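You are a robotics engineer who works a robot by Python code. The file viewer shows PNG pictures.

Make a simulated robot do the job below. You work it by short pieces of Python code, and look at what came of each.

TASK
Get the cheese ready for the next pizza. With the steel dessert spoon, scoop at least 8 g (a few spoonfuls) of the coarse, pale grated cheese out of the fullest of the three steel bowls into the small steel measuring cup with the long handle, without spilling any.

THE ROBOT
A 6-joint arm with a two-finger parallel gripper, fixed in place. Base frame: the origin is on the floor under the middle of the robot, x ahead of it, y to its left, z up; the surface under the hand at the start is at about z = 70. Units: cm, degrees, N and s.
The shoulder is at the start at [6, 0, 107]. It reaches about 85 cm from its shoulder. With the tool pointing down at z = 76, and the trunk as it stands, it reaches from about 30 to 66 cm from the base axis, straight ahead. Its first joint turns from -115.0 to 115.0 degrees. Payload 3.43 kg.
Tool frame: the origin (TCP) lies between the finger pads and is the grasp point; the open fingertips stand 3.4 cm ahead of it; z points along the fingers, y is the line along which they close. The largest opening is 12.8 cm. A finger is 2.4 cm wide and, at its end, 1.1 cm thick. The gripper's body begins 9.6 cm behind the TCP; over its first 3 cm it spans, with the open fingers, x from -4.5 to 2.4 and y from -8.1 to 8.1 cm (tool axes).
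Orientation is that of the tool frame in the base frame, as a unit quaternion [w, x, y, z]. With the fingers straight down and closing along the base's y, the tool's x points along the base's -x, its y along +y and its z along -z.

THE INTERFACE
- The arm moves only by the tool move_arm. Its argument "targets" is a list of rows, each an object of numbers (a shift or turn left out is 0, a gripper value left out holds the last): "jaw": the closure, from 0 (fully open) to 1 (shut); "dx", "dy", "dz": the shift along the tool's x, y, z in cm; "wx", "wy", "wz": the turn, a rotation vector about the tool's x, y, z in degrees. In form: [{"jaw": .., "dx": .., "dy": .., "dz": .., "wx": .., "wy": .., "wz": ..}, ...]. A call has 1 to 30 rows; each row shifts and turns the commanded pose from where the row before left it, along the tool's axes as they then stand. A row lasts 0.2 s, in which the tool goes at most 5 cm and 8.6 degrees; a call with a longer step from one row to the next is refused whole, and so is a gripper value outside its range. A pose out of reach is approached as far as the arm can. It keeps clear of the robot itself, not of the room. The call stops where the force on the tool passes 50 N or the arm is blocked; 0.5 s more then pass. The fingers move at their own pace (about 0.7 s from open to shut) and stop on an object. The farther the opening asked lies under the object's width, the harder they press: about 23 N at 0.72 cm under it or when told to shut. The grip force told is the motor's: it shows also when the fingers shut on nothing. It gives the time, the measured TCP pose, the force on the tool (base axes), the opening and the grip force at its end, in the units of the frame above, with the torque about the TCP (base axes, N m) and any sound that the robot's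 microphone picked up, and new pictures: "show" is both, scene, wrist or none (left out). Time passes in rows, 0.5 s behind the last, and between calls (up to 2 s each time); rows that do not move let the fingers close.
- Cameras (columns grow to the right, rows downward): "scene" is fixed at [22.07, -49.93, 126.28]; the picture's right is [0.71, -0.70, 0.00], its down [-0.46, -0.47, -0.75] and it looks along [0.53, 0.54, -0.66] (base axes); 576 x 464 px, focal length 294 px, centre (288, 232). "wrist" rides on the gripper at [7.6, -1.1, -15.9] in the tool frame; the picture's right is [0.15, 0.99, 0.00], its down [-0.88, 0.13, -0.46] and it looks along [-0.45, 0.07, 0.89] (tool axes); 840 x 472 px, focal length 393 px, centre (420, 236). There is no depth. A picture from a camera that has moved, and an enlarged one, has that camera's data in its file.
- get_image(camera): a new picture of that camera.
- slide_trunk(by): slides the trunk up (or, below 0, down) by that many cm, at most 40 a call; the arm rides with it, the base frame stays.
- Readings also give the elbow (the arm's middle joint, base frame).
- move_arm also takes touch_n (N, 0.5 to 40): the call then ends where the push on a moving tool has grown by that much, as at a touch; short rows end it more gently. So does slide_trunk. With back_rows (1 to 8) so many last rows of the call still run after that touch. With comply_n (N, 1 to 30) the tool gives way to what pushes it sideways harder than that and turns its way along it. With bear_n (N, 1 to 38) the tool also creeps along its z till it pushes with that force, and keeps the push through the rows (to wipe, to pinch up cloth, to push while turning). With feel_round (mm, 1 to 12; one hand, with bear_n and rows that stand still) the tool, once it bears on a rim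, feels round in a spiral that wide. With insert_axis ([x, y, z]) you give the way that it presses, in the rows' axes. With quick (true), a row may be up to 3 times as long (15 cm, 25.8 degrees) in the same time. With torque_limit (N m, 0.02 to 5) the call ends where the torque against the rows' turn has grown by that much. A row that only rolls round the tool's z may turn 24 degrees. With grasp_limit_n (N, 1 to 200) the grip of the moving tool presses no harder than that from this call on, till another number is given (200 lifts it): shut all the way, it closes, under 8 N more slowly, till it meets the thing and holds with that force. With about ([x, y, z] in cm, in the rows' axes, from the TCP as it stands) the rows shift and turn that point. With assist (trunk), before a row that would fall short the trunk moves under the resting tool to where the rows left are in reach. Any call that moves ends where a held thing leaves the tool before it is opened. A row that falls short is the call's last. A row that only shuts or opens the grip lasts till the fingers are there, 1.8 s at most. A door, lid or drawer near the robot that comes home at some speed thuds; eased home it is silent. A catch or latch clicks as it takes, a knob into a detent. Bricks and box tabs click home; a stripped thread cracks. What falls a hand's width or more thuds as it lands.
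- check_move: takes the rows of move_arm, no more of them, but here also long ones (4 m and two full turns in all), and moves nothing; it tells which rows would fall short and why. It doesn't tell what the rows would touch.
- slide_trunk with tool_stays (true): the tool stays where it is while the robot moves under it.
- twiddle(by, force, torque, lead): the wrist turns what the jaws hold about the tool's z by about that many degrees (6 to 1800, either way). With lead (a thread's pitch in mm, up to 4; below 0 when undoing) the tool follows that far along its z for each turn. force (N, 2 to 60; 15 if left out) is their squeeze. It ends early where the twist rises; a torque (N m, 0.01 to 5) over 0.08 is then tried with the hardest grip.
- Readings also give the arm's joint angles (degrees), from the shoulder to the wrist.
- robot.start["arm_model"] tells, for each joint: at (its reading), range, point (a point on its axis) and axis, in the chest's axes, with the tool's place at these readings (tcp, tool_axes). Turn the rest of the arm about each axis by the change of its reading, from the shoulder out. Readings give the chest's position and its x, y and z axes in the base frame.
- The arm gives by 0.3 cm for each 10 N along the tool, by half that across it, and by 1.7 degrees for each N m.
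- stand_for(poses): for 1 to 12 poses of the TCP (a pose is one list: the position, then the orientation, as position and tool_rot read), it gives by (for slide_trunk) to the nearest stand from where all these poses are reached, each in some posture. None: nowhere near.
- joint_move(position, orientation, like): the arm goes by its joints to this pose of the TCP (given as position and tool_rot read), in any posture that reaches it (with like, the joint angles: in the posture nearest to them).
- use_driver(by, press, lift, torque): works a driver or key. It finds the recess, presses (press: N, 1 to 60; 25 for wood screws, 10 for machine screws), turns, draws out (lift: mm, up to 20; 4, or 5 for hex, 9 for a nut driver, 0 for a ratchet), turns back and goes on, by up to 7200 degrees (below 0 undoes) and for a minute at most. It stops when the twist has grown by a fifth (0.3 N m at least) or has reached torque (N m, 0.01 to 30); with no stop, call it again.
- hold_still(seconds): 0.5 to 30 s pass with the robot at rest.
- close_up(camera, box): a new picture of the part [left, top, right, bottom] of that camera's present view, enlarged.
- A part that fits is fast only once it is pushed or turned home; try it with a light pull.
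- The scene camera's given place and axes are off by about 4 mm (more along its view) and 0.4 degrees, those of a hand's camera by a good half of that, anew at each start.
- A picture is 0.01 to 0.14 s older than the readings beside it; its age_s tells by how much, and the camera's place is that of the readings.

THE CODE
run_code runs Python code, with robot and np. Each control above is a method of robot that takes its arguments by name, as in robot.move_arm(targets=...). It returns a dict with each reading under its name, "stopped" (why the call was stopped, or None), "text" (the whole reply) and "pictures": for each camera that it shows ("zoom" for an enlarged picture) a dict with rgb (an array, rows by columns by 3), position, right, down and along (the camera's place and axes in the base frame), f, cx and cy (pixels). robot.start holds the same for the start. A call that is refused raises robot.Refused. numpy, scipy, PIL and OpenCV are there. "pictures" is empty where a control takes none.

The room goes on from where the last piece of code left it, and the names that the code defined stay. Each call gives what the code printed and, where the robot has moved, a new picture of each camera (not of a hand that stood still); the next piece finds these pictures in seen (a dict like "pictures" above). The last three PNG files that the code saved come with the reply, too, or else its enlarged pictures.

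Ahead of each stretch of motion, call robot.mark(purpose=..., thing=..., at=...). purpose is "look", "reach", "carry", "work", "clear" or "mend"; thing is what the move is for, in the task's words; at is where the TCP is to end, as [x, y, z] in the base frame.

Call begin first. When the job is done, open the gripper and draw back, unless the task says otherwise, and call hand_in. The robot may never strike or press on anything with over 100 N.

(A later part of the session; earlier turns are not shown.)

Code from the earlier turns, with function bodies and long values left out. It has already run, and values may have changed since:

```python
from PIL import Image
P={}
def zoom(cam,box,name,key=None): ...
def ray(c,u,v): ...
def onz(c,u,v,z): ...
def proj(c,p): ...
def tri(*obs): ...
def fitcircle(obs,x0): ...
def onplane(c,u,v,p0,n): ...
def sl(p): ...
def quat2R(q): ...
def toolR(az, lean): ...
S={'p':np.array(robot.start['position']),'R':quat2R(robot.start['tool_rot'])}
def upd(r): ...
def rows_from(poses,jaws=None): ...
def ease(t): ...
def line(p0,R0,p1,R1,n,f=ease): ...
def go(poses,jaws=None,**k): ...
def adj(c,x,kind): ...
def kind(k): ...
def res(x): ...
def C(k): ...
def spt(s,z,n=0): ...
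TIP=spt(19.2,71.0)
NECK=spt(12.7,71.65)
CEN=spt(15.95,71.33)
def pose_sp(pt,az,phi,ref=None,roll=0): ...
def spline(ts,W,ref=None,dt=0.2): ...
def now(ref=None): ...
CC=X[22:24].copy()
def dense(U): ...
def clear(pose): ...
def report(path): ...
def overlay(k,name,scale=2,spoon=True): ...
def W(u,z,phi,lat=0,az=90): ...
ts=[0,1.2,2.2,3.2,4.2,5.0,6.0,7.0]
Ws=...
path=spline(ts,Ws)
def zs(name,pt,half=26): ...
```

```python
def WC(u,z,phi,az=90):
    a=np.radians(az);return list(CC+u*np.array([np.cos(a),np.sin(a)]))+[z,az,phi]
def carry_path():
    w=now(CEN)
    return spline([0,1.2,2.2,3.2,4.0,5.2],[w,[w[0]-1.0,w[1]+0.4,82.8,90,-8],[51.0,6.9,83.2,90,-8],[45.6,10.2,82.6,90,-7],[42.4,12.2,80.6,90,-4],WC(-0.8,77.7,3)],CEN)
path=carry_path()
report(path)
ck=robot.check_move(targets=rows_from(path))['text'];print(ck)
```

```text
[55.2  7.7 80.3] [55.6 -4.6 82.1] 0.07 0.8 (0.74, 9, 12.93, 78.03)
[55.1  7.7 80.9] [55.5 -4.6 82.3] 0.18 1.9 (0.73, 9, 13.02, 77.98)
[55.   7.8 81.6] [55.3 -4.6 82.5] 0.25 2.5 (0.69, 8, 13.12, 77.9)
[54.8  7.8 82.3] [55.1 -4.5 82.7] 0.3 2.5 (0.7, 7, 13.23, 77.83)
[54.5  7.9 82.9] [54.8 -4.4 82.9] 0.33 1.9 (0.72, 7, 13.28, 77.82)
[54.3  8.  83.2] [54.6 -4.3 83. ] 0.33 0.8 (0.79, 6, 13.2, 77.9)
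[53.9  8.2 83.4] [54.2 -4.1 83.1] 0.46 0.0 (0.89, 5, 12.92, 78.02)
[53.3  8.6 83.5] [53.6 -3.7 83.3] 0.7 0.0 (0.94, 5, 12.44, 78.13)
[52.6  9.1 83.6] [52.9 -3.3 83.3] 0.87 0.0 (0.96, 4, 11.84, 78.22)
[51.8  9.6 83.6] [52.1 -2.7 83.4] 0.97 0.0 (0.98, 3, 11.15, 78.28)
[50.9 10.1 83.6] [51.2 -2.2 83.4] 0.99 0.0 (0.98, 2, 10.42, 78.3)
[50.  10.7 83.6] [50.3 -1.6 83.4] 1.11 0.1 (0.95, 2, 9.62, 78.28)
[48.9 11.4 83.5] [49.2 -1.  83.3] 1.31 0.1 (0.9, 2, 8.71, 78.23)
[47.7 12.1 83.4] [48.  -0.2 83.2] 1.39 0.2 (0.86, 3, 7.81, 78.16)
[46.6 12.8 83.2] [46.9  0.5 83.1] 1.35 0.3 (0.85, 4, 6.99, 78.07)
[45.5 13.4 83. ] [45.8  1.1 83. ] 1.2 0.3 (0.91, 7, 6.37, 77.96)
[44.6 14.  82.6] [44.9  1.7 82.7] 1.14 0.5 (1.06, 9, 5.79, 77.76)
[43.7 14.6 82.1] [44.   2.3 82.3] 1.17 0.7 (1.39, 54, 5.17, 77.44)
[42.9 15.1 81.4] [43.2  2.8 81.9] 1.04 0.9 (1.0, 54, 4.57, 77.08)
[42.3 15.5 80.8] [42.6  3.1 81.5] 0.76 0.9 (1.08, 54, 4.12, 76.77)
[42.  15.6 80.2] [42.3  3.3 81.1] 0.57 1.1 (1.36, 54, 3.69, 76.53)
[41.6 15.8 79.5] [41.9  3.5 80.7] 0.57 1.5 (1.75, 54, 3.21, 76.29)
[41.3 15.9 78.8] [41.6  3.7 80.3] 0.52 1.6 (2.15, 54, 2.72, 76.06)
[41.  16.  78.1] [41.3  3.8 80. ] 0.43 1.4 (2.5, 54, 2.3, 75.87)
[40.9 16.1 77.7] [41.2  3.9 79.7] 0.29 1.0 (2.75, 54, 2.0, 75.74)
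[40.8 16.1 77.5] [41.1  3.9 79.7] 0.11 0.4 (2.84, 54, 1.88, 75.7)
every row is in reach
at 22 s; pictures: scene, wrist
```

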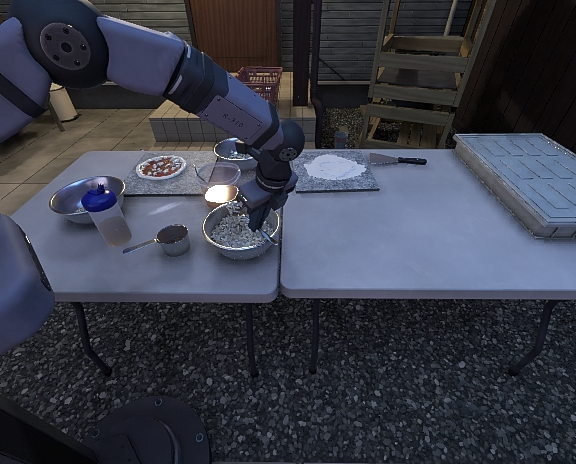

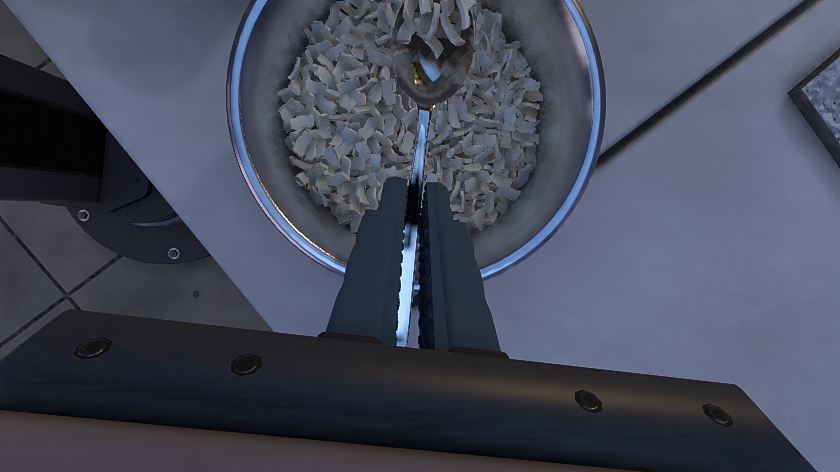

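```python
def carry_path():
    w=now(CEN)
    return spline([0,1.2,2.2,3.2,4.0,5.2],[w,[w[0]-1.0,w[1]+0.2,83.3,90,-8],[50.8,6.4,83.6,90,-8],[45.4,9.9,83.0,90,-7],[42.2,12.0,80.9,90,-4],WC(-0.8,77.7,3)],CEN)
path=carry_path()
print([clear(q)[0] for q in path])
robot.mark(purpose='carry',thing='spoonful of cheese to the measuring cup',at=path[-1][0].round(1).tolist())
r=go(path)
print(np.round(now(CEN),2))
zs('s7_c',np.r_[CC,76],22)
zoom('wrist',[300,0,560,146],'w7_z')
overlay('w7_z','o1')
```

```text
[0.78, 0.87, 0.97, 1.1, 1.21, 1.32, 1.39, 1.43, 1.45, 1.44, 1.44, 1.42, 1.37, 1.33, 1.34, 1.4, 1.55, 1.76, 1.38, 1.38, 1.53, 1.82, 2.17, 2.5, 2.75, 2.84]
t: 27.2
position: [41.19, 4.06, 79.9]
tool_rot: [-0.14, 0.695, 0.691, 0.143]
wrist_force: [-0.2, 0.5, -0.3]
moment: [-0.05, 0.02, 0.01]
opening: 0.8
gripper_force: 23.1
joint angles: [9.6, 35.5, 0.0, 120.6, 42.4, 35.2, 43.5]
elbow: [25.82, -3.36, 128.88]
joints allow a turn about the tool's z of: [130.0, -210.0]
trunk travel left (down, up): [-75.0, 24.0]
chest position: [0.02, -0.03, 107.05]
chest axes: [[1.0, 0.0, -0.0001], [0.0, 1.0, -0.0001], [0.0001, 0.0001, 1.0]]
[41.01 12.98 78.   89.63  2.63]
s7_c {'position': array([ 22.07, -49.93, 126.28]), 'right': array([ 0.7124, -0.7018,  0.    ]), 'down': array([-0.4607, -0.4677, -0.7543]), 'along': array([ 0.5294,  0.5374, -0.6565]), 'f': 3094.8, 'cx': 1513.4, 'cy': 238.3, 'age_s': 0.05} (464, 576, 3)
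w7_z {'position': array([40.09,  4.68, 97.44]), 'right': array([0.9902, 0.1264, 0.06  ]), 'down': array([ 0.122 , -0.9899,  0.073 ]), 'along': array([ 0.0687, -0.0649, -0.9956]), 'f': 1269.0, 'cx': 387.7, 'cy': 762.5, 'age_s': 0.029} (472, 840, 3)
at 27 s; pictures: scene, wrist, s7_c.png, w7_z.png, o1.png
```

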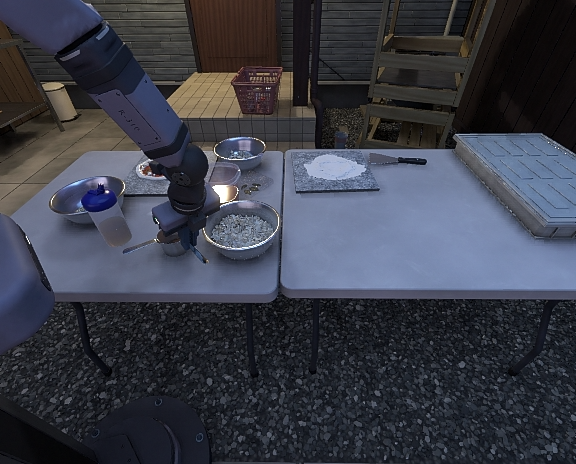

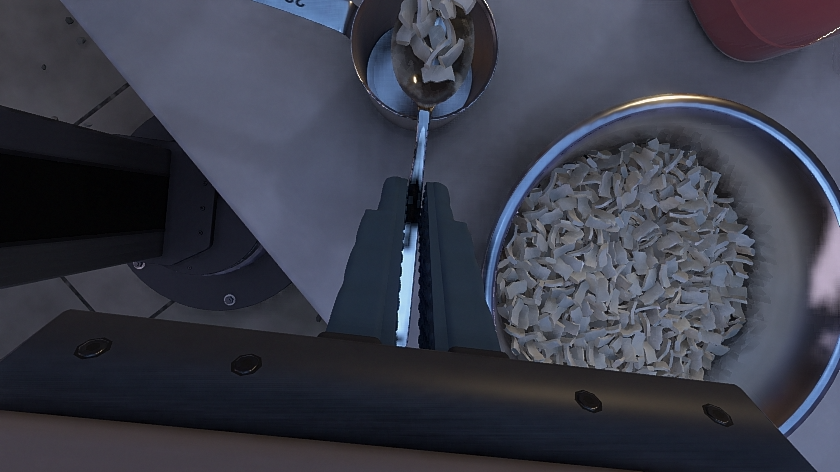

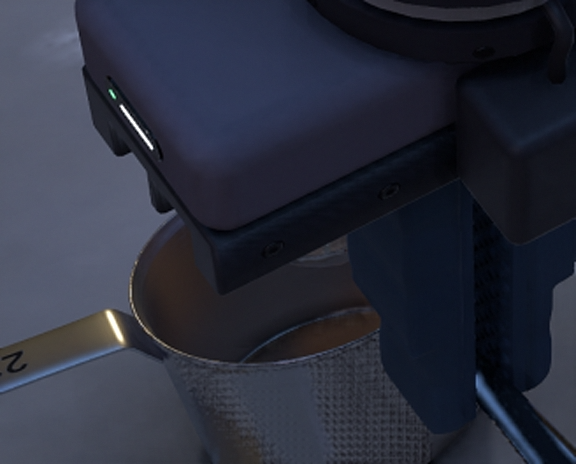

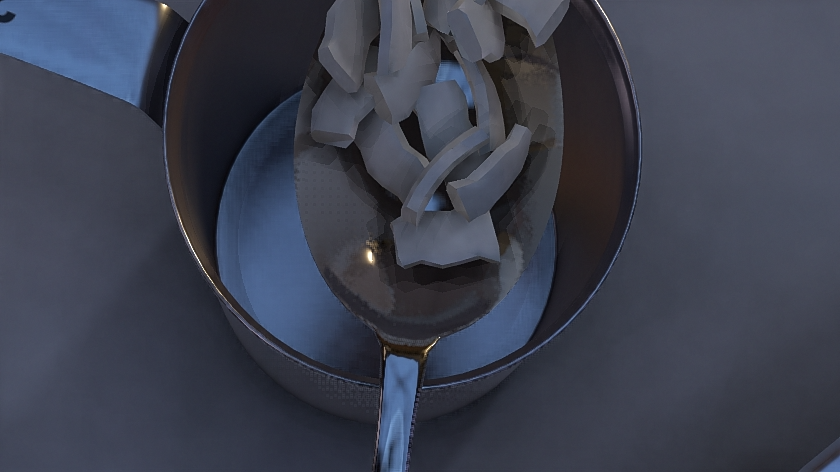

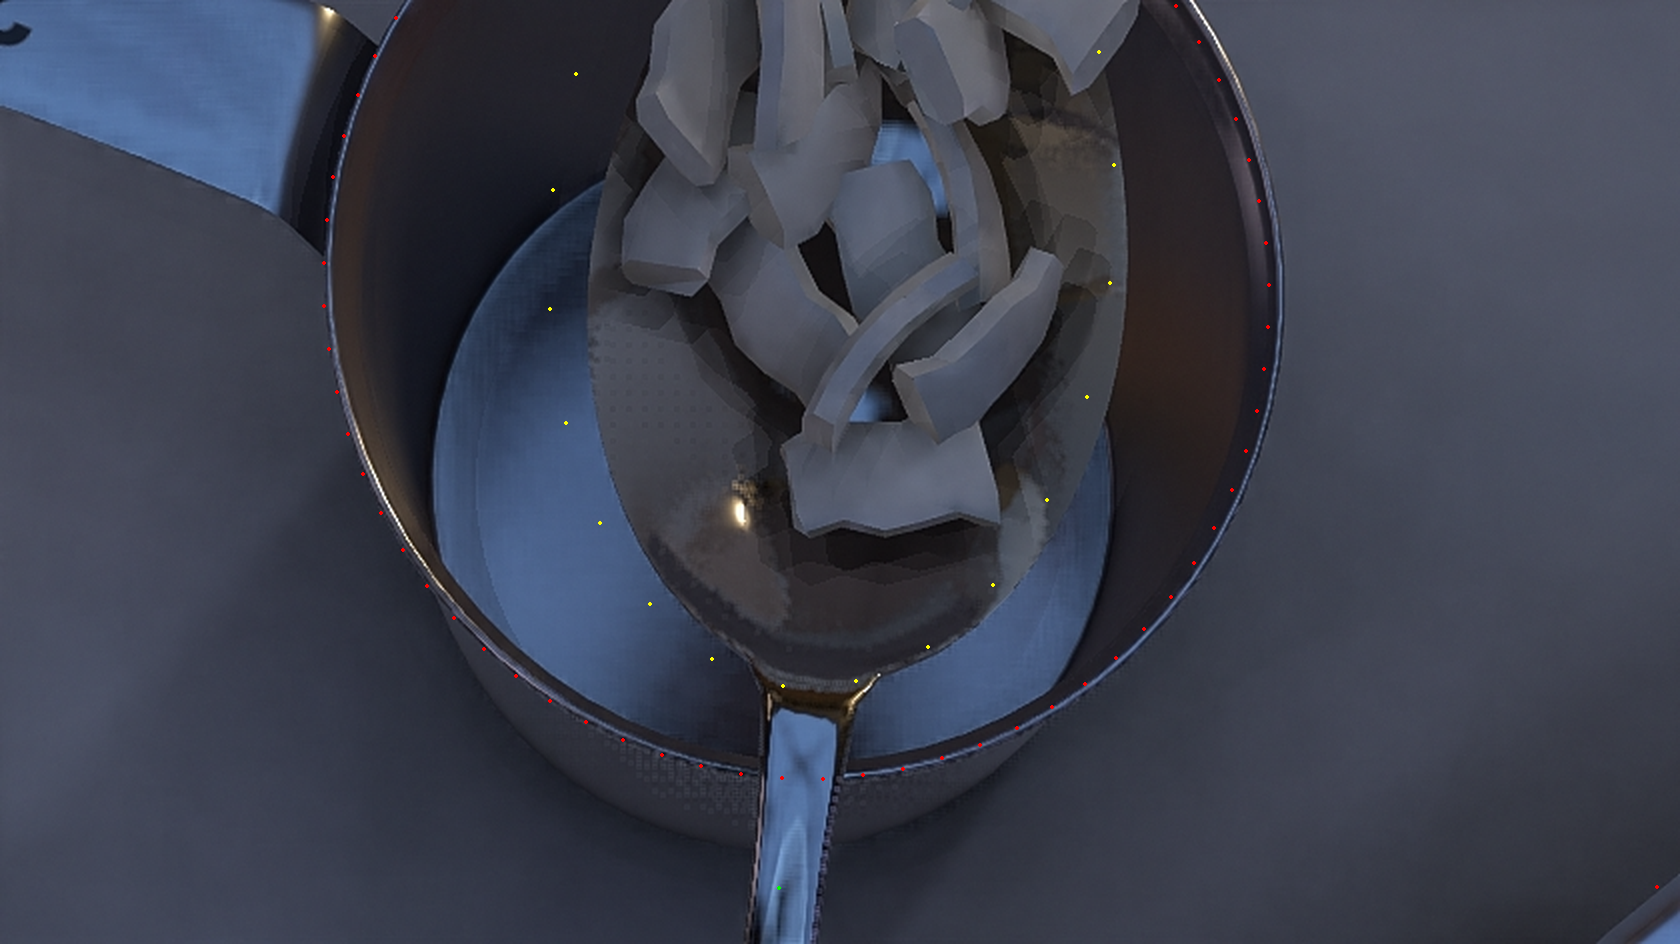

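```python
TIP[1]=-0.1;CEN[1]=-0.08;NECK[1]=-0.06;CC=CC+np.array([0.07,0])
def pour_path():
    return spline([0,1.0,2.0,3.0,3.8],[now(CEN),WC(-1.15,76.4,20),WC(-1.25,75.9,40),WC(-0.95,76.1,60),WC(-0.6,76.4,75)],CEN)
path=pour_path()
report(path)
ck=robot.check_move(targets=rows_from(path))['text'];print(ck)
p,R=path[-1]
print('camera',p+R@np.array([7.6,-1.1,-15.9]),'cam low',p+R@np.array([11,-3,-14]),'body',p+R@np.array([2.4,-8.1,-9.6]))
print('bottle',tri((C('w0'),502,86),(C('s0'),100.5,186)))
```

```text
[41.1 16.2 77.6] [41.2  4.1 79.9] 0.05 1.2 (2.68, 54, 2.09, 76.06)
[41.1 16.1 77.1] [41.1  4.1 80.1] 0.14 3.1 (2.64, 54, 1.83, 76.13)
[41.  15.9 76.4] [41.1  4.2 80.3] 0.22 4.3 (2.59, 54, 1.5, 75.67)
[41.  15.7 75.8] [41.1  4.3 80.5] 0.31 4.6 (2.54, 54, 1.23, 75.17)
[40.9 15.6 75.3] [41.   4.6 80.9] 0.4 4.2 (2.52, 54, 1.07, 74.82)
[40.9 15.5 74.9] [41.   4.8 81.2] 0.47 3.8 (2.56, 54, 1.02, 74.61)
[40.9 15.3 74.6] [41.   5.2 81.6] 0.51 4.0 (2.69, 54, 1.0, 74.37)
[40.9 15.2 74.3] [41.   5.6 82. ] 0.55 4.1 (2.91, 54, 0.99, 74.13)
[40.9 15.  74. ] [41.   6.  82.4] 0.59 4.1 (3.21, 54, 1.0, 73.93)
[40.9 14.9 73.8] [41.   6.5 82.8] 0.62 4.0 (3.59, 54, 1.04, 73.75)
[40.9 14.8 73.6] [41.   7.  83.2] 0.66 4.0 (4.03, 54, 1.11, 73.6)
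[40.9 14.6 73.5] [41.   7.6 83.6] 0.7 4.0 (4.37, 56, 1.23, 73.47)
[40.9 14.5 73.4] [41.   8.2 84. ] 0.73 4.0 (4.73, 56, 1.39, 73.37)
[40.9 14.4 73.3] [41.   8.8 84.3] 0.73 4.0 (5.1, 56, 1.54, 73.3)
[40.9 14.3 73.3] [41.   9.5 84.6] 0.72 3.9 (5.47, 56, 1.69, 73.24)
[40.9 14.2 73.2] [41.  10.3 84.9] 0.83 4.5 (5.89, 58, 1.84, 73.2)
[40.9 14.1 73.2] [41.  11.1 85.2] 0.92 4.9 (5.96, 58, 1.99, 73.19)
[40.9 13.9 73.2] [41.  11.9 85.4] 0.74 3.9 (6.02, 58, 2.09, 73.21)
[40.9 13.9 73.2] [41.  12.2 85.5] 0.3 1.6 (6.05, 58, 2.13, 73.22)
every row is in reach
camera [39.94555778 29.16965229 90.08363969] cam low [38.04555778 29.94703725 86.26713964] body [32.94555778 21.00252508 89.91620831]
bottle (array([32.41, 27.64, 87.61]), [0.06, 0.06])
at 27 s; pictures: scene, wrist
```

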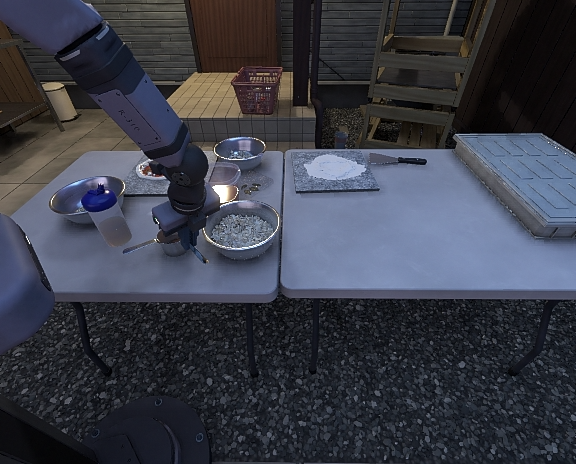

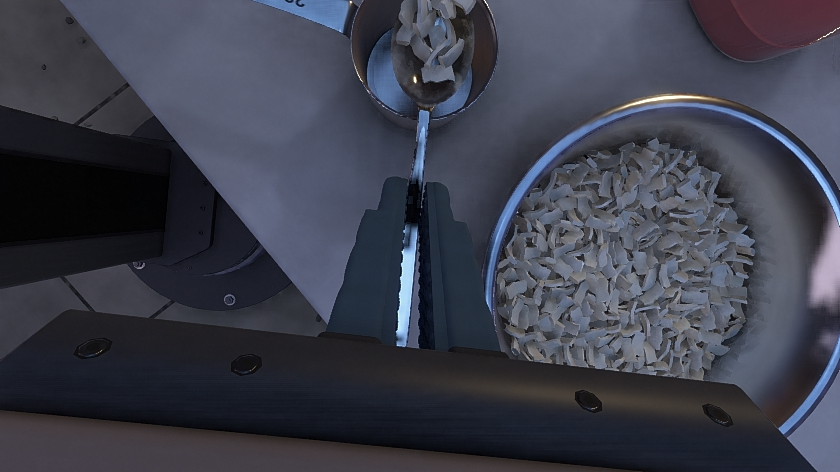

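```python
def pour_path():
    return spline([0,1.0,2.0,3.0,3.8],[now(CEN),WC(-1.15,76.4,20,89),WC(-1.25,75.9,40,88),WC(-0.95,76.1,60,87),WC(-0.6,76.4,75,86)],CEN)
path=pour_path()
robot.mark(purpose='work',thing='tip the cheese into the measuring cup',at=path[-1][0].round(1).tolist())
r=go(path)
print(np.round(now(CEN),2))
zs('s8_c',np.r_[CC,75],24)
zoom('wrist',[300,0,560,146],'w8_z')
```

```text
t: 31.3
position: [40.87, 12.09, 85.45]
tool_rot: [0.283, 0.665, 0.62, -0.304]
wrist_force: [0.4, -0.2, -0.3]
moment: [-0.03, 0.0, -0.03]
opening: 0.78
gripper_force: 23.2
joint angles: [-40.7, 51.6, 0.0, 88.2, -33.0, 81.0, 152.3]
elbow: [25.32, 16.54, 122.58]
joints allow a turn about the tool's z of: [20.0, -320.0]
trunk travel left (down, up): [-75.0, 24.0]
chest position: [-0.0, -0.03, 107.05]
chest axes: [[1.0, 0.0, 0.0001], [0.0, 1.0, -0.0002], [-0.0001, 0.0002, 1.0]]
[40.85 13.02 76.38 85.97 74.81]
s8_c {'position': array([ 22.07, -49.93, 126.28]), 'right': array([ 0.7124, -0.7018,  0.    ]), 'down': array([-0.4607, -0.4677, -0.7543]), 'along': array([ 0.5294,  0.5374, -0.6565]), 'f': 2836.9, 'cx': 1399.2, 'cy': 210.7, 'age_s': 0.059} (464, 576, 3)
w8_z {'position': array([40.96, 29.07, 90.04]), 'right': array([ 0.9935,  0.0254, -0.1114]), 'down': array([ 0.1142, -0.2401,  0.964 ]), 'along': array([-0.0022, -0.9704, -0.2414]), 'f': 1269.0, 'cx': 387.7, 'cy': 762.5, 'age_s': 0.037} (472, 840, 3)
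at 32 s; pictures: scene, wrist, s8_c.png, w8_z.png
```

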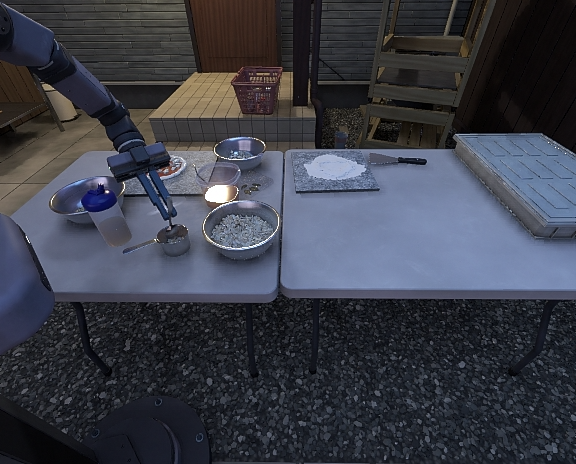

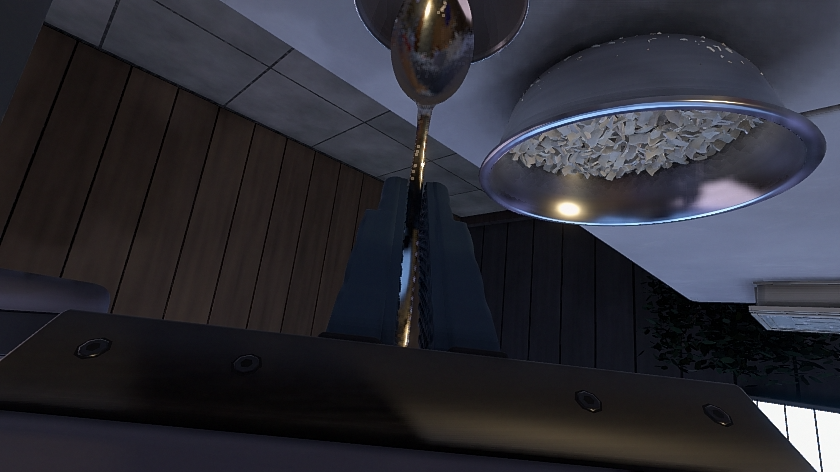

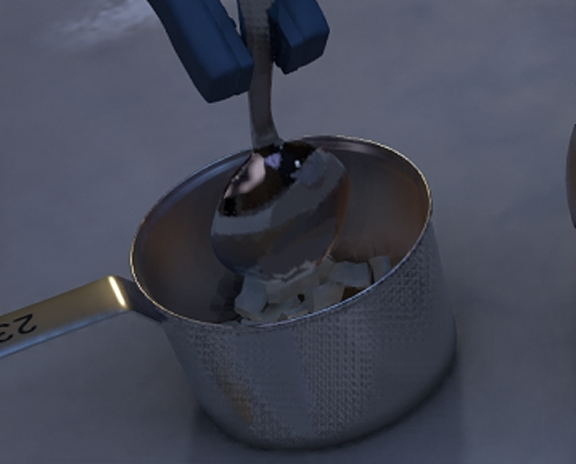

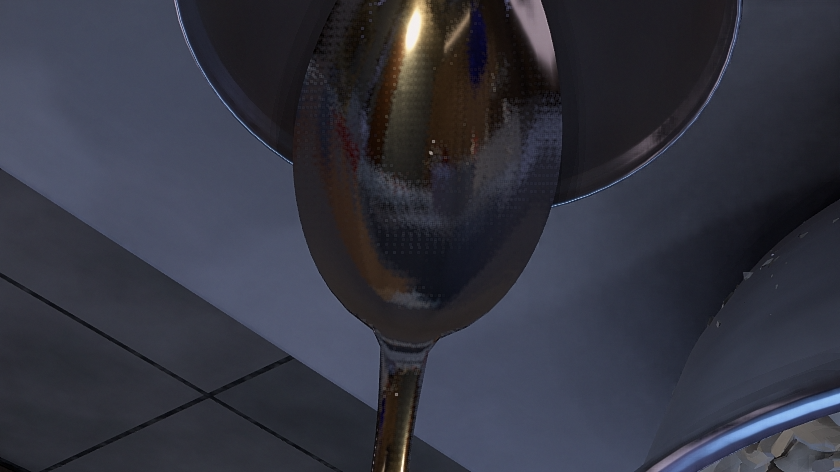

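```python
def back_path(lat,u0=-2.6):
    w=now()
    return spline([0,0.9,1.7,2.4,3.2],[w,[w[0]+0.6,w[1]-0.5,79.0,w[3]+1,68],[47.5+lat*0.3,8.2,80.6,89,57],[53.2+lat*0.8,2.0,79.6,90,50],W(u0,75.8,48,lat)])
def scoop_path(lat,start=None,um=6.0,zb=71.8,u0=-2.6):
    w=now() if start is None else start
    k=0.45*abs(lat)
    ts=[0,0.7,1.5,2.3,3.1,3.8,4.6,5.4,6.0]
    Ws=[w,W(u0+1.5,73.7,47,lat),W(0.9,zb+0.35,43.5,lat),W(um-2.8,zb,38+k,lat),W(um-0.9,zb+0.3,32.5+k,lat),W(um,73.3,27.5+k,lat),W(um,76.4,17.5+k,lat*.9),W(um-0.4,81.3,0+k,lat*.6),W(um-0.5,83.8,-8,lat*.4)]
    return spline(ts,Ws)
lat=2.0
b=back_path(lat);report(b)
sp=scoop_path(lat,W(-2.6,75.8,48,lat),um=5.8)
report(b[-1:]+sp)
print(robot.check_move(targets=rows_from(b+sp[2::3]))['text'])
```

```text
[40.9 13.8 73.8] [40.9 12.  86.1] 0.62 0.5 (5.91, 58, 2.29, 73.83)
[41.  13.8 75.3] [41.  11.6 87.5] 1.49 1.4 (5.88, 58, 2.83, 75.32)
[41.2 13.6 77.1] [41.1 11.1 89.2] 1.77 1.9 (6.25, 58, 3.83, 77.08)
[41.4 13.5 78.6] [41.3 10.5 90.5] 1.5 2.1 (6.79, 58, 4.72, 78.54)
[41.8 13.1 79.3] [41.7  9.7 91.2] 1.06 2.1 (6.84, 44, 4.97, 79.28)
[43.1 12.1 79.9] [43.   8.1 91.6] 2.1 2.8 (5.64, 46, 4.78, 79.83)
[45.1 10.6 80.3] [45.   6.  91.8] 2.9 3.1 (4.05, 48, 5.24, 80.28)
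[47.1  9.  80.6] [47.1  3.8 91.8] 3.08 2.9 (3.14, 52, 6.64, 80.53)
[49.1  7.4 80.6] [49.1  1.7 91.6] 2.86 2.5 (3.52, 52, 8.38, 80.54)
[51.2  5.4 80.4] [51.3 -0.7 91.1] 3.33 2.4 (5.41, 52, 10.71, 80.33)
[53.3  3.4 80. ] [53.4 -3.1 90.5] 3.22 2.1 (7.78, 57, 13.16, 79.98)
[54.8  2.  79.6] [54.9 -4.7 90. ] 2.29 1.3 (7.6, 37, 14.94, 79.56)
[55.8  1.1 78.8] [55.9 -5.8 89. ] 1.72 0.8 (6.3, 36, 16.02, 78.73)
[56.6  0.2 77.5] [56.7 -6.8 87.7] 1.85 0.6 (4.73, 36, 16.95, 77.45)
[57.2 -0.4 76.3] [57.3 -7.4 86.4] 1.51 0.4 (3.52, 36, 17.67, 76.28)
[57.4 -0.6 75.8] [57.5 -7.7 85.9] 0.63 0.2 (3.06, 35, 17.96, 75.76)
[57.4 -0.6 75.8] [57.5 -7.7 85.9] 25.85 27.1 (3.06, 35, 17.96, 75.76)
[57.4 -0.4 75.5] [57.5 -7.5 85.6] 0.38 0.1 (3.11, 34, 17.82, 75.44)
[57.4  0.1 74.8] [57.5 -7.1 84.8] 0.87 0.3 (3.18, 31, 17.51, 74.72)
[57.4  0.7 74. ] [57.5 -6.6 84. ] 0.96 0.4 (3.03, 56, 17.16, 73.95)
[57.4  1.1 73.5] [57.5 -6.2 83.4] 0.72 0.5 (2.53, 56, 16.86, 73.42)
[57.4  1.6 73. ] [57.5 -5.8 82.8] 0.68 0.7 (2.16, 56, 16.56, 72.94)
[57.4  2.1 72.6] [57.5 -5.5 82.3] 0.65 1.0 (1.98, 56, 16.23, 72.52)
[57.4  2.6 72.2] [57.5 -5.1 81.8] 0.56 1.0 (1.59, 54, 15.9, 72.21)
[57.4  3.2 72.1] [57.5 -4.8 81.5] 0.46 1.0 (1.26, 54, 15.58, 72.04)
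[57.4  3.7 72. ] [57.5 -4.4 81.3] 0.45 1.1 (1.07, 54, 15.26, 71.92)
[57.4  4.2 71.9] [57.5 -4.1 81. ] 0.43 1.2 (1.1, 54, 14.94, 71.82)
[57.4  4.8 71.8] [57.5 -3.8 80.8] 0.4 1.2 (1.31, 54, 14.64, 71.77)
[57.4  5.3 71.8] [57.5 -3.4 80.6] 0.37 1.3 (1.53, 16, 14.36, 71.76)
[57.4  5.8 71.9] [57.5 -3.1 80.4] 0.36 1.3 (1.44, 15, 14.07, 71.8)
[57.4  6.3 71.9] [57.5 -2.8 80.3] 0.33 1.4 (1.34, 13, 13.8, 71.85)
[57.4  6.7 72. ] [57.5 -2.6 80.2] 0.26 1.4 (1.22, 12, 13.58, 71.94)
[57.4  7.1 72.2] [57.5 -2.4 80.1] 0.18 1.4 (1.1, 12, 13.41, 72.06)
[57.4  7.4 72.5] [57.5 -2.3 80.1] 0.18 1.3 (1.12, 11, 13.25, 72.31)
[57.4  7.7 72.8] [57.5 -2.2 80.3] 0.18 1.4 (1.2, 11, 13.12, 72.68)
[57.4  7.8 73.3] [57.5 -2.3 80.4] 0.2 1.6 (1.22, 11, 13.09, 73.1)
[57.4  7.8 73.9] [57.5 -2.5 80.7] 0.33 2.0 (1.21, 11, 13.11, 73.64)
[57.3  7.8 74.6] [57.4 -2.8 81. ] 0.42 2.3 (1.3, 11, 13.13, 74.31)
[57.3  7.8 75.5] [57.4 -3.1 81.3] 0.46 2.7 (1.41, 12, 13.17, 75.07)
[57.2  7.8 76.4] [57.3 -3.4 81.7] 0.46 3.0 (1.52, 12, 13.25, 75.89)
[57.1  7.8 77.5] [57.2 -3.7 82. ] 0.53 3.9 (1.59, 12, 13.41, 76.87)
[56.9  7.6 78.8] [57.  -4.2 82.4] 0.6 4.7 (1.63, 10, 13.66, 78.02)
[56.8  7.5 80.2] [56.9 -4.6 82.7] 0.54 4.8 (1.62, 10, 13.97, 78.93)
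[56.6  7.4 81.3] [56.7 -4.8 83. ] 0.39 4.1 (1.6, 10, 14.27, 78.82)
[56.4  7.4 82.4] [56.5 -5.  83.2] 0.33 3.9 (1.56, 9, 14.55, 78.68)
[56.3  7.3 83.4] [56.4 -5.  83.5] 0.29 3.5 (1.5, 8, 14.84, 78.52)
[56.2  7.3 83.8] [56.3 -5.  83.6] 0.12 1.5 (1.47, 8, 14.97, 78.45)
every row is in reach
at 32 s; pictures: scene, wrist
```

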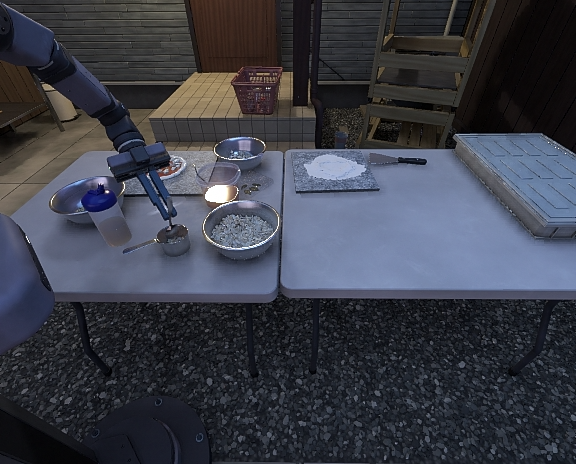

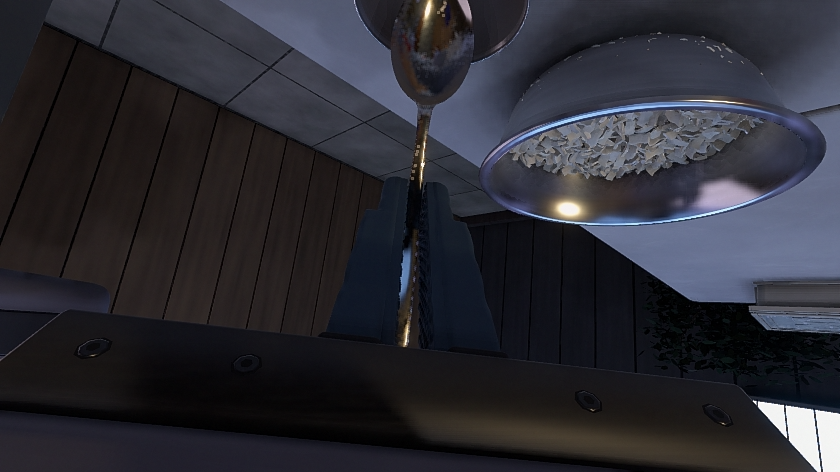

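```python
def go2(poses,**k):
    r=robot.move_arm(targets=rows_from(poses),**k);upd(r)
    print('t',r['t'],'stopped',r['stopped'],'F',r['wrist_force'],'open',r['opening'],'tip',np.round(now(),2),[l for l in r['text'].split('\n') if 'sound' in l.lower() or 'short' in l.lower() or 'heard' in l.lower()]);return r
def scoop(lat,um,zb=71.8,u0=-2.6):
    b=back_path(lat,u0)
    robot.mark(purpose='carry',thing='steel dessert spoon to the grated cheese',at=b[-1][0].round(1).tolist())
    r=go2(b)
    if r['stopped']: print(r['text']);return
    sp=scoop_path(lat,um=um,zb=zb,u0=u0)
    print('min clearance',min(clear(q)[0] for q in sp))
    robot.mark(purpose='work',thing='scoop grated cheese with the spoon',at=sp[-1][0].round(1).tolist())
    r=go2(sp,touch_n=5)
    if r['stopped']: print(r['text'])
scoop(2.0,5.8)
zs('s9_c',S['p']+S['R']@CEN+np.array([0,1,0.5]),18)
zoom('wrist',[300,0,560,146],'w9_z')
```

```text
t 35.6 stopped None F [-0.1, -0.9, -0.4] open 0.78 tip [57.46 -0.74 75.71 89.83 48.63] []
min clearance 1.07
t 42.7 stopped None F [-0.4, -0.7, -0.4] open 0.78 tip [56.13  7.28 83.9  90.1  -8.24] []
s9_c {'position': array([ 22.07, -49.93, 126.28]), 'right': array([ 0.7124, -0.7018,  0.    ]), 'down': array([-0.4607, -0.4677, -0.7543]), 'along': array([ 0.5294,  0.5374, -0.6565]), 'f': 3782.5, 'cx': 980.1, 'cy': 690.8, 'age_s': 0.072} (464, 576, 3)
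w9_z {'position': array([ 55.27,  -7.62, 101.19]), 'right': array([0.989 , 0.1249, 0.0796]), 'down': array([ 0.1333, -0.9848, -0.1117]), 'along': array([ 0.0644,  0.121 , -0.9906]), 'f': 1269.0, 'cx': 387.7, 'cy': 762.5, 'age_s': 0.051} (472, 840, 3)
at 43 s; pictures: scene, wrist, s9_c.png, w9_z.png
```

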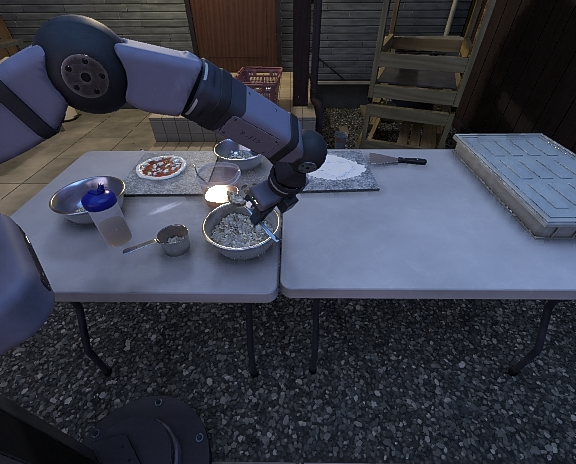

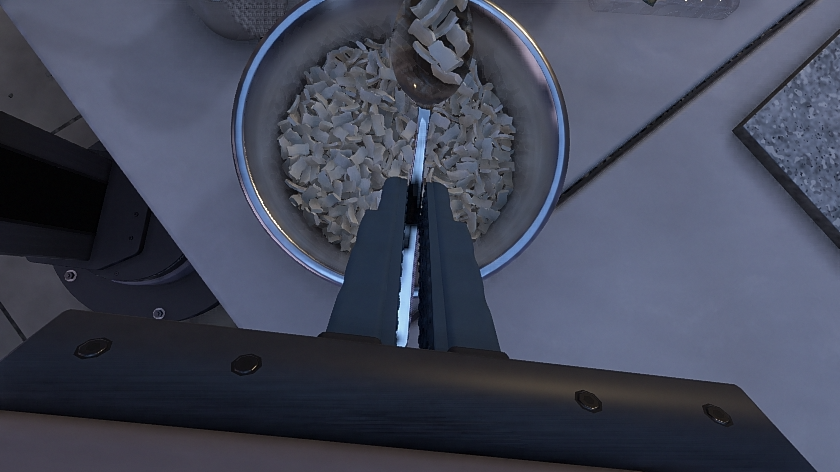

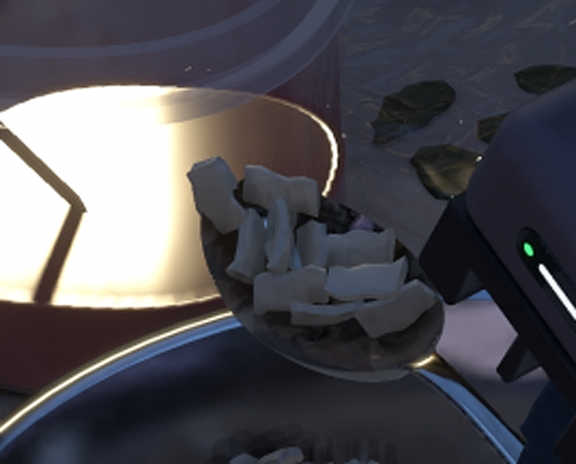

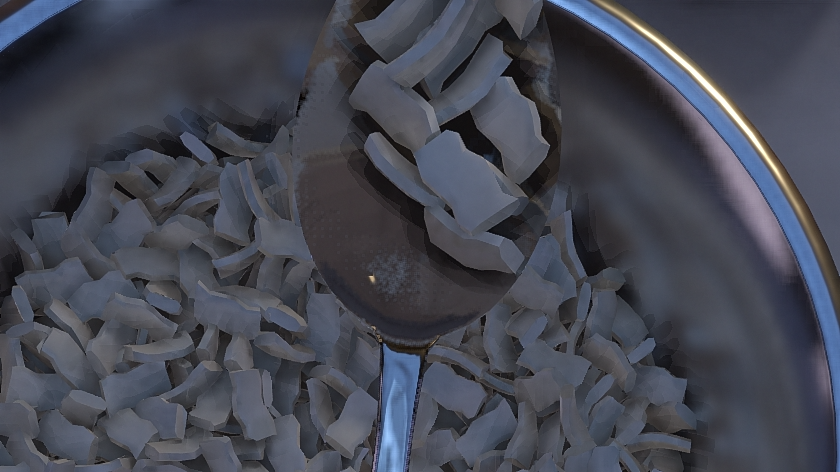

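```python
def carry_path():
    w=now(CEN)
    return spline([0,1.4,2.4,3.2,4.2],[w,[50.8,6.4,83.6,90,-8],[45.4,9.9,83.0,90,-7],[42.2,12.0,80.9,90,-4],WC(-0.8,77.7,3)],CEN)
def pour_path(up=0):
    return spline([0,1.0,2.0,3.0,3.8],[now(CEN),WC(-1.15,76.4,20,89),WC(-1.25,75.9+up*.6,40,88),WC(-0.95,76.1+up,60,87),WC(-0.6,76.4+up,75,86)],CEN)
def deliver(n,up=0):
    path=carry_path()
    print('min clearance',min(clear(q)[0] for q in path))
    robot.mark(purpose='carry',thing='spoonful of cheese to the measuring cup',at=path[-1][0].round(1).tolist())
    r=go2(path,show='wrist')
    if r['stopped']: print(r['text']);return
    Image.fromarray(r['pictures']['wrist']['rgb']).save(f'over{n}.png');P[f'w_over{n}']=r['pictures']['wrist']
    path=pour_path(up)
    robot.mark(purpose='work',thing='tip the cheese into the measuring cup',at=path[-1][0].round(1).tolist())
    r=go2(path)
    if r['stopped']: print(r['text'])
deliver(2)
zs('s10_c',np.r_[CC,75],24)
```

```text
min clearance 1.37
t 47.3 stopped None F [-0.7, 0.5, -0.5] open 0.78 tip [41.13 16.15 77.49 90.14  2.63] []
t 51.7 stopped None F [1.2, 0.0, -1.0] open 0.78 tip [40.88 13.94 73.31 85.72 75.43] []
s10_c {'position': array([ 22.07, -49.93, 126.28]), 'right': array([ 0.7124, -0.7018,  0.    ]), 'down': array([-0.4607, -0.4677, -0.7543]), 'along': array([ 0.5294,  0.5374, -0.6565]), 'f': 2836.9, 'cx': 1399.2, 'cy': 210.7, 'age_s': 0.081} (464, 576, 3)
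at 52 s; pictures: scene, wrist, over2.png, s10_c.png
```

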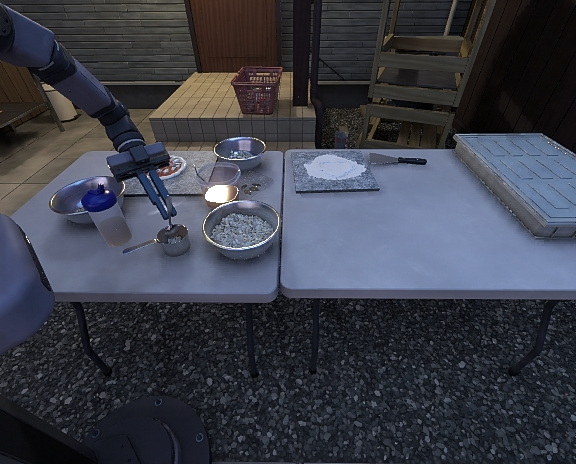

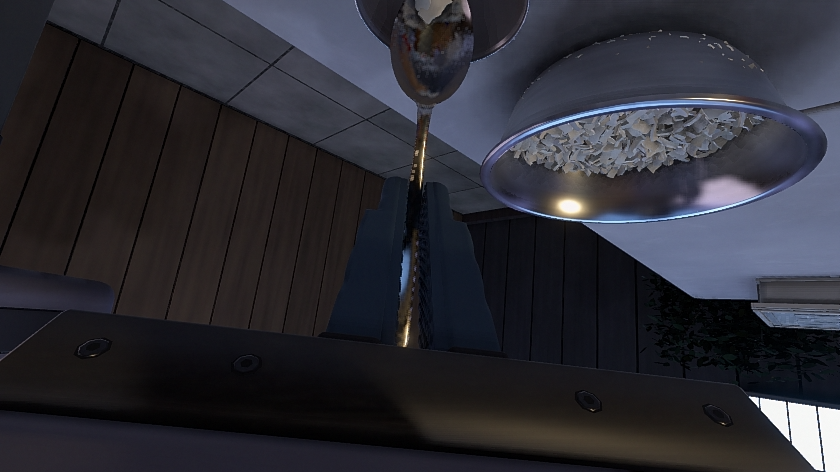

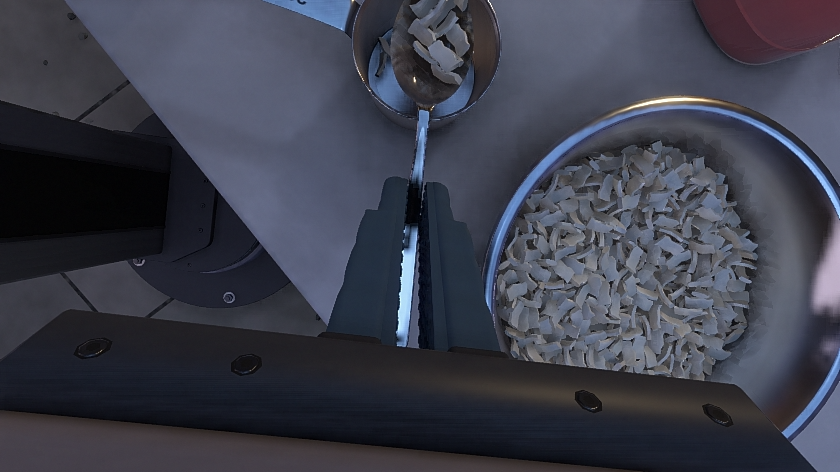

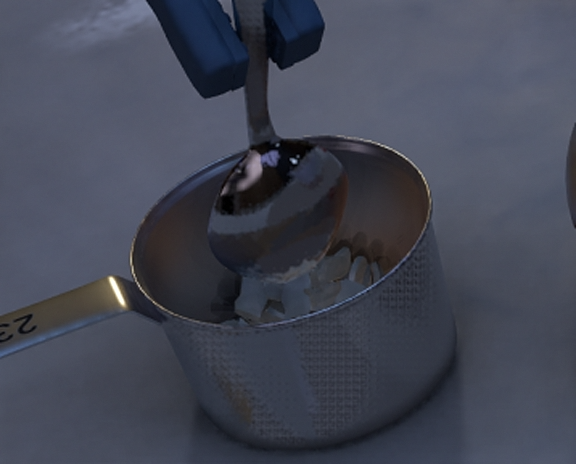

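```python
zoom('wrist',[340,0,520,100],'w10_z')
zs('s10_d',np.r_[CC,74],14)
```

```text
w10_z {'position': array([40.91, 29.31, 89.97]), 'right': array([ 0.9937,  0.0204, -0.1102]), 'down': array([ 0.112 , -0.2332,  0.9659]), 'along': array([-0.0059, -0.9722, -0.234 ]), 'f': 1832.9, 'cx': 373.3, 'cy': 1101.3, 'age_s': 0.027} (472, 840, 3)
s10_d {'position': array([ 22.07, -49.93, 126.28]), 'right': array([ 0.7124, -0.7018,  0.    ]), 'down': array([-0.4607, -0.4677, -0.7543]), 'along': array([ 0.5294,  0.5374, -0.6565]), 'f': 4695.6, 'cx': 2112.8, 'cy': 153.6, 'age_s': 0.048} (464, 576, 3)
at 52 s; pictures: w10_z.png, s10_d.png
```

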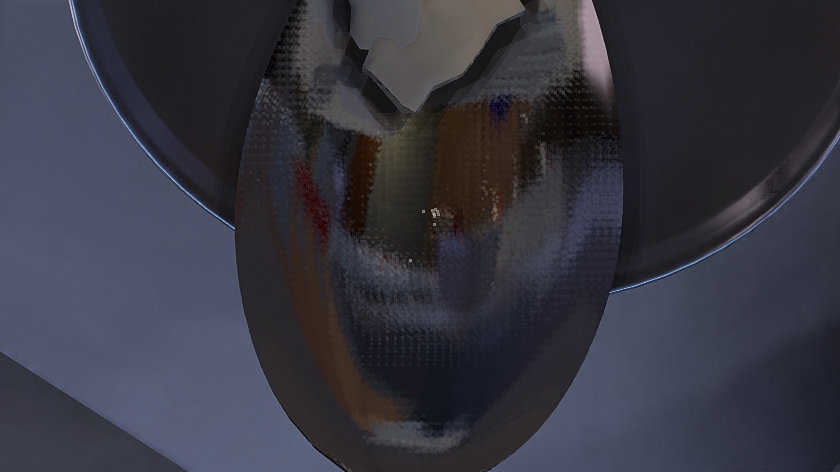

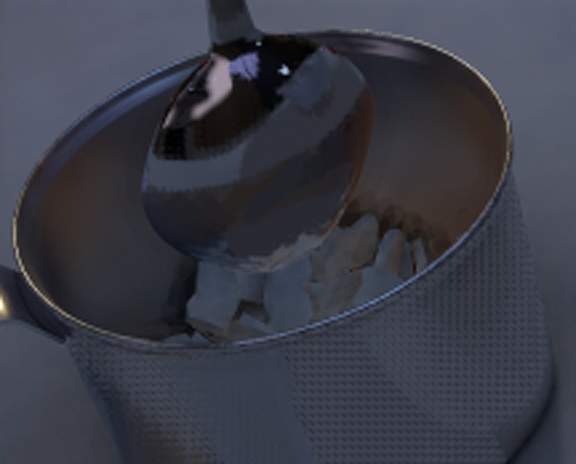

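```python
path=spline([0,1.4],[now(CEN),WC(-1.2,77.9,85,87)],CEN)
report(path)
ck=robot.check_move(targets=rows_from(path))['text'];print(ck)
p,R=path[-1]
print('camera',p+R@np.array([7.6,-1.1,-15.9]),'cam low',p+R@np.array([11,-3,-14]),'body',p+R@np.array([2.4,-8.1,-9.6]))
if 'every row' in ck:
    robot.mark(purpose='work',thing='tip the cheese into the measuring cup',at=path[-1][0].round(1).tolist())
    r=go(path)
    zoom('wrist',[340,0,520,100],'w11_z')
    zs('s11_d',np.r_[CC,75],16)
```

```text
[40.9 13.9 73.4] [40.9 12.3 85.6] 0.1 0.5 (6.05, 58, 2.21, 73.36)
[40.9 13.7 73.6] [40.9 12.5 85.9] 0.25 1.4 (5.97, 58, 2.21, 73.55)
[40.9 13.5 73.8] [40.9 12.6 86.1] 0.34 1.9 (5.87, 58, 2.17, 73.81)
[40.9 13.2 74.1] [41.  12.8 86.5] 0.36 2.1 (5.78, 58, 2.12, 74.09)
[40.9 13.  74.4] [41.  13.  86.7] 0.32 1.9 (5.71, 58, 2.05, 74.36)
[40.9 12.8 74.6] [41.  13.1 86.9] 0.23 1.4 (5.67, 58, 2.03, 74.56)
[40.9 12.7 74.6] [41.  13.1 87. ] 0.09 0.5 (5.66, 58, 2.04, 74.64)
every row is in reach
camera [40.83920012 30.73095456 88.5770461 ] cam low [38.94718657 30.93309839 84.68353579] body [33.42633103 23.03624448 89.83036514]
t: 54.0
position: [40.97, 13.05, 87.15]
tool_rot: [0.339, 0.628, 0.6, -0.36]
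wrist_force: [0.4, -0.2, 0.0]
moment: [-0.02, -0.02, -0.02]
opening: 0.78
gripper_force: 22.7
joint angles: [-43.8, 57.9, 0.0, 79.8, -36.2, 92.5, 152.1]
elbow: [25.56, 18.85, 119.66]
joints allow a turn about the tool's z of: [20.0, -320.0]
trunk travel left (down, up): [-75.0, 24.0]
chest position: [0.03, -0.04, 107.05]
chest axes: [[1.0, 0.0, -0.0002], [0.0, 1.0, 0.0], [0.0002, 0.0, 1.0]]
w11_z {'position': array([40.86, 30.57, 88.51]), 'right': array([ 0.991 ,  0.0271, -0.1307]), 'down': array([ 0.1323, -0.0652,  0.989 ]), 'along': array([ 0.0182, -0.9975, -0.0682]), 'f': 1832.9, 'cx': 373.3, 'cy': 1101.3, 'age_s': 0.031} (472, 840, 3)
s11_d {'position': array([ 22.07, -49.93, 126.28]), 'right': array([ 0.7124, -0.7018,  0.    ]), 'down': array([-0.4607, -0.4677, -0.7543]), 'along': array([ 0.5294,  0.5374, -0.6565]), 'f': 4255.3, 'cx': 1954.8, 'cy': 200.1, 'age_s': 0.085} (464, 576, 3)
at 54 s; pictures: scene, wrist, w11_z.png, s11_d.png
```

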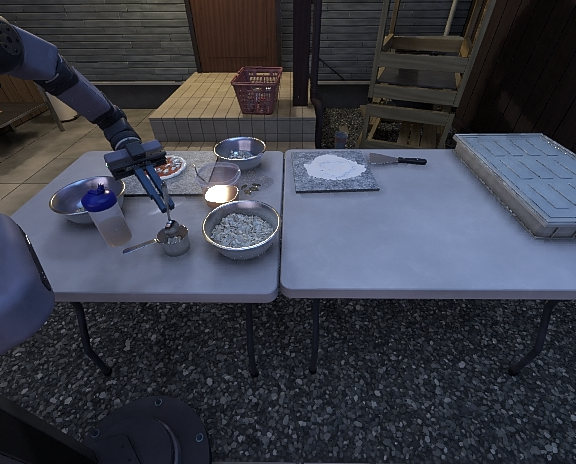

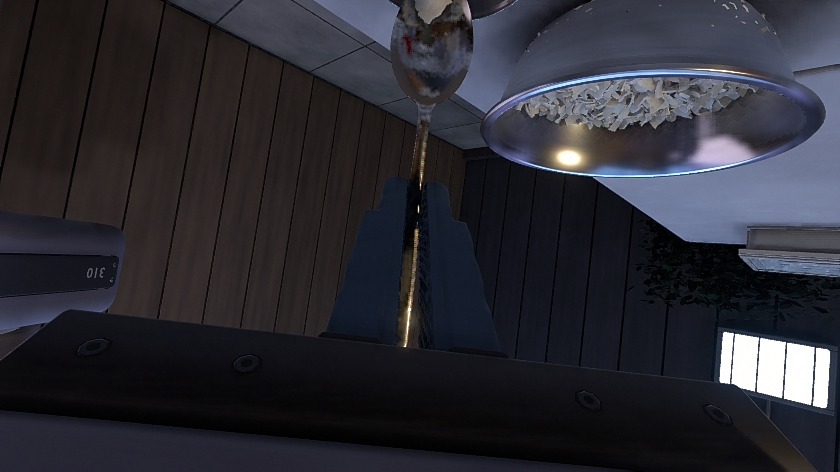

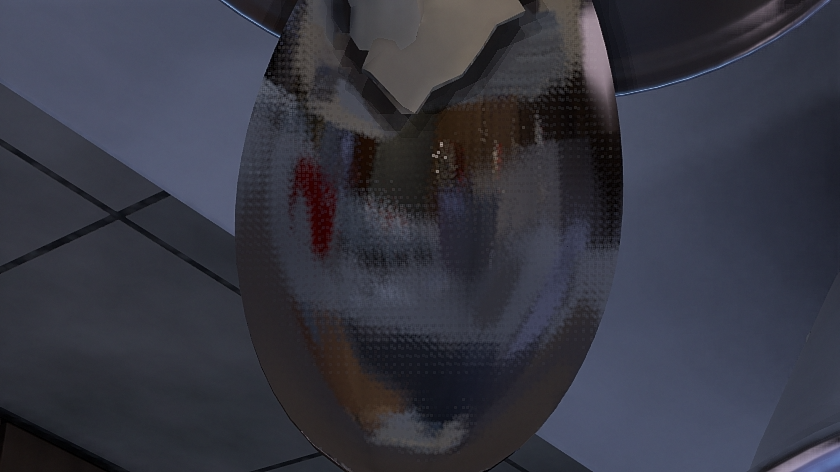

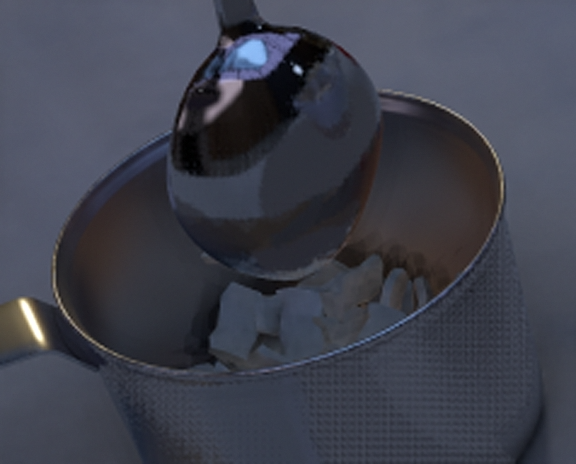

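```python
def shake_path(z=77.8,phi=85,az=86):
    return [pose_sp(w[:3],w[3],w[4],CEN) for w in [WC(u,z,phi,az) for u in (-0.3,0.6,-1.5,0.4,-1.5)]]
path=shake_path()
report(path)
robot.mark(purpose='work',thing='shake the last shreds off the spoon into the cup',at=path[-1][0].round(1).tolist())
r=go2(path)
zoom('wrist',[340,0,520,100],'w12_z')
zs('s12_d',np.r_[CC,75],20)
```

```text
[40.9 13.6 74.5] [41.1 14.  86.9] 1.03 1.2 (6.18, 58, 2.79, 74.54)
[41.  14.5 74.5] [41.1 14.9 86.9] 0.9 0.0 (6.75, 58, 3.07, 74.54)
[40.9 12.4 74.5] [41.  12.8 86.9] 2.1 0.0 (5.47, 58, 1.73, 74.54)
[41.  14.3 74.5] [41.1 14.7 86.9] 1.9 0.0 (6.62, 58, 3.27, 74.54)
[40.9 12.4 74.5] [41.  12.8 86.9] 1.9 0.0 (5.47, 58, 1.73, 74.54)
t 55.4 stopped None F [1.2, -0.4, 0.1] open 0.78 tip [40.92 12.53 74.42 86.23 84.53] []
w12_z {'position': array([41.04, 30.36, 88.45]), 'right': array([ 0.9924,  0.0112, -0.1225]), 'down': array([ 0.123 , -0.072 ,  0.9898]), 'along': array([ 0.0023, -0.9973, -0.0728]), 'f': 1832.9, 'cx': 373.3, 'cy': 1101.3, 'age_s': 0.028} (472, 840, 3)
s12_d {'position': array([ 22.07, -49.93, 126.28]), 'right': array([ 0.7124, -0.7018,  0.    ]), 'down': array([-0.4607, -0.4677, -0.7543]), 'along': array([ 0.5294,  0.5374, -0.6565]), 'f': 3404.3, 'cx': 1622.0, 'cy': 206.5, 'age_s': 0.082} (464, 576, 3)
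at 56 s; pictures: scene, wrist, w12_z.png, s12_d.png
```

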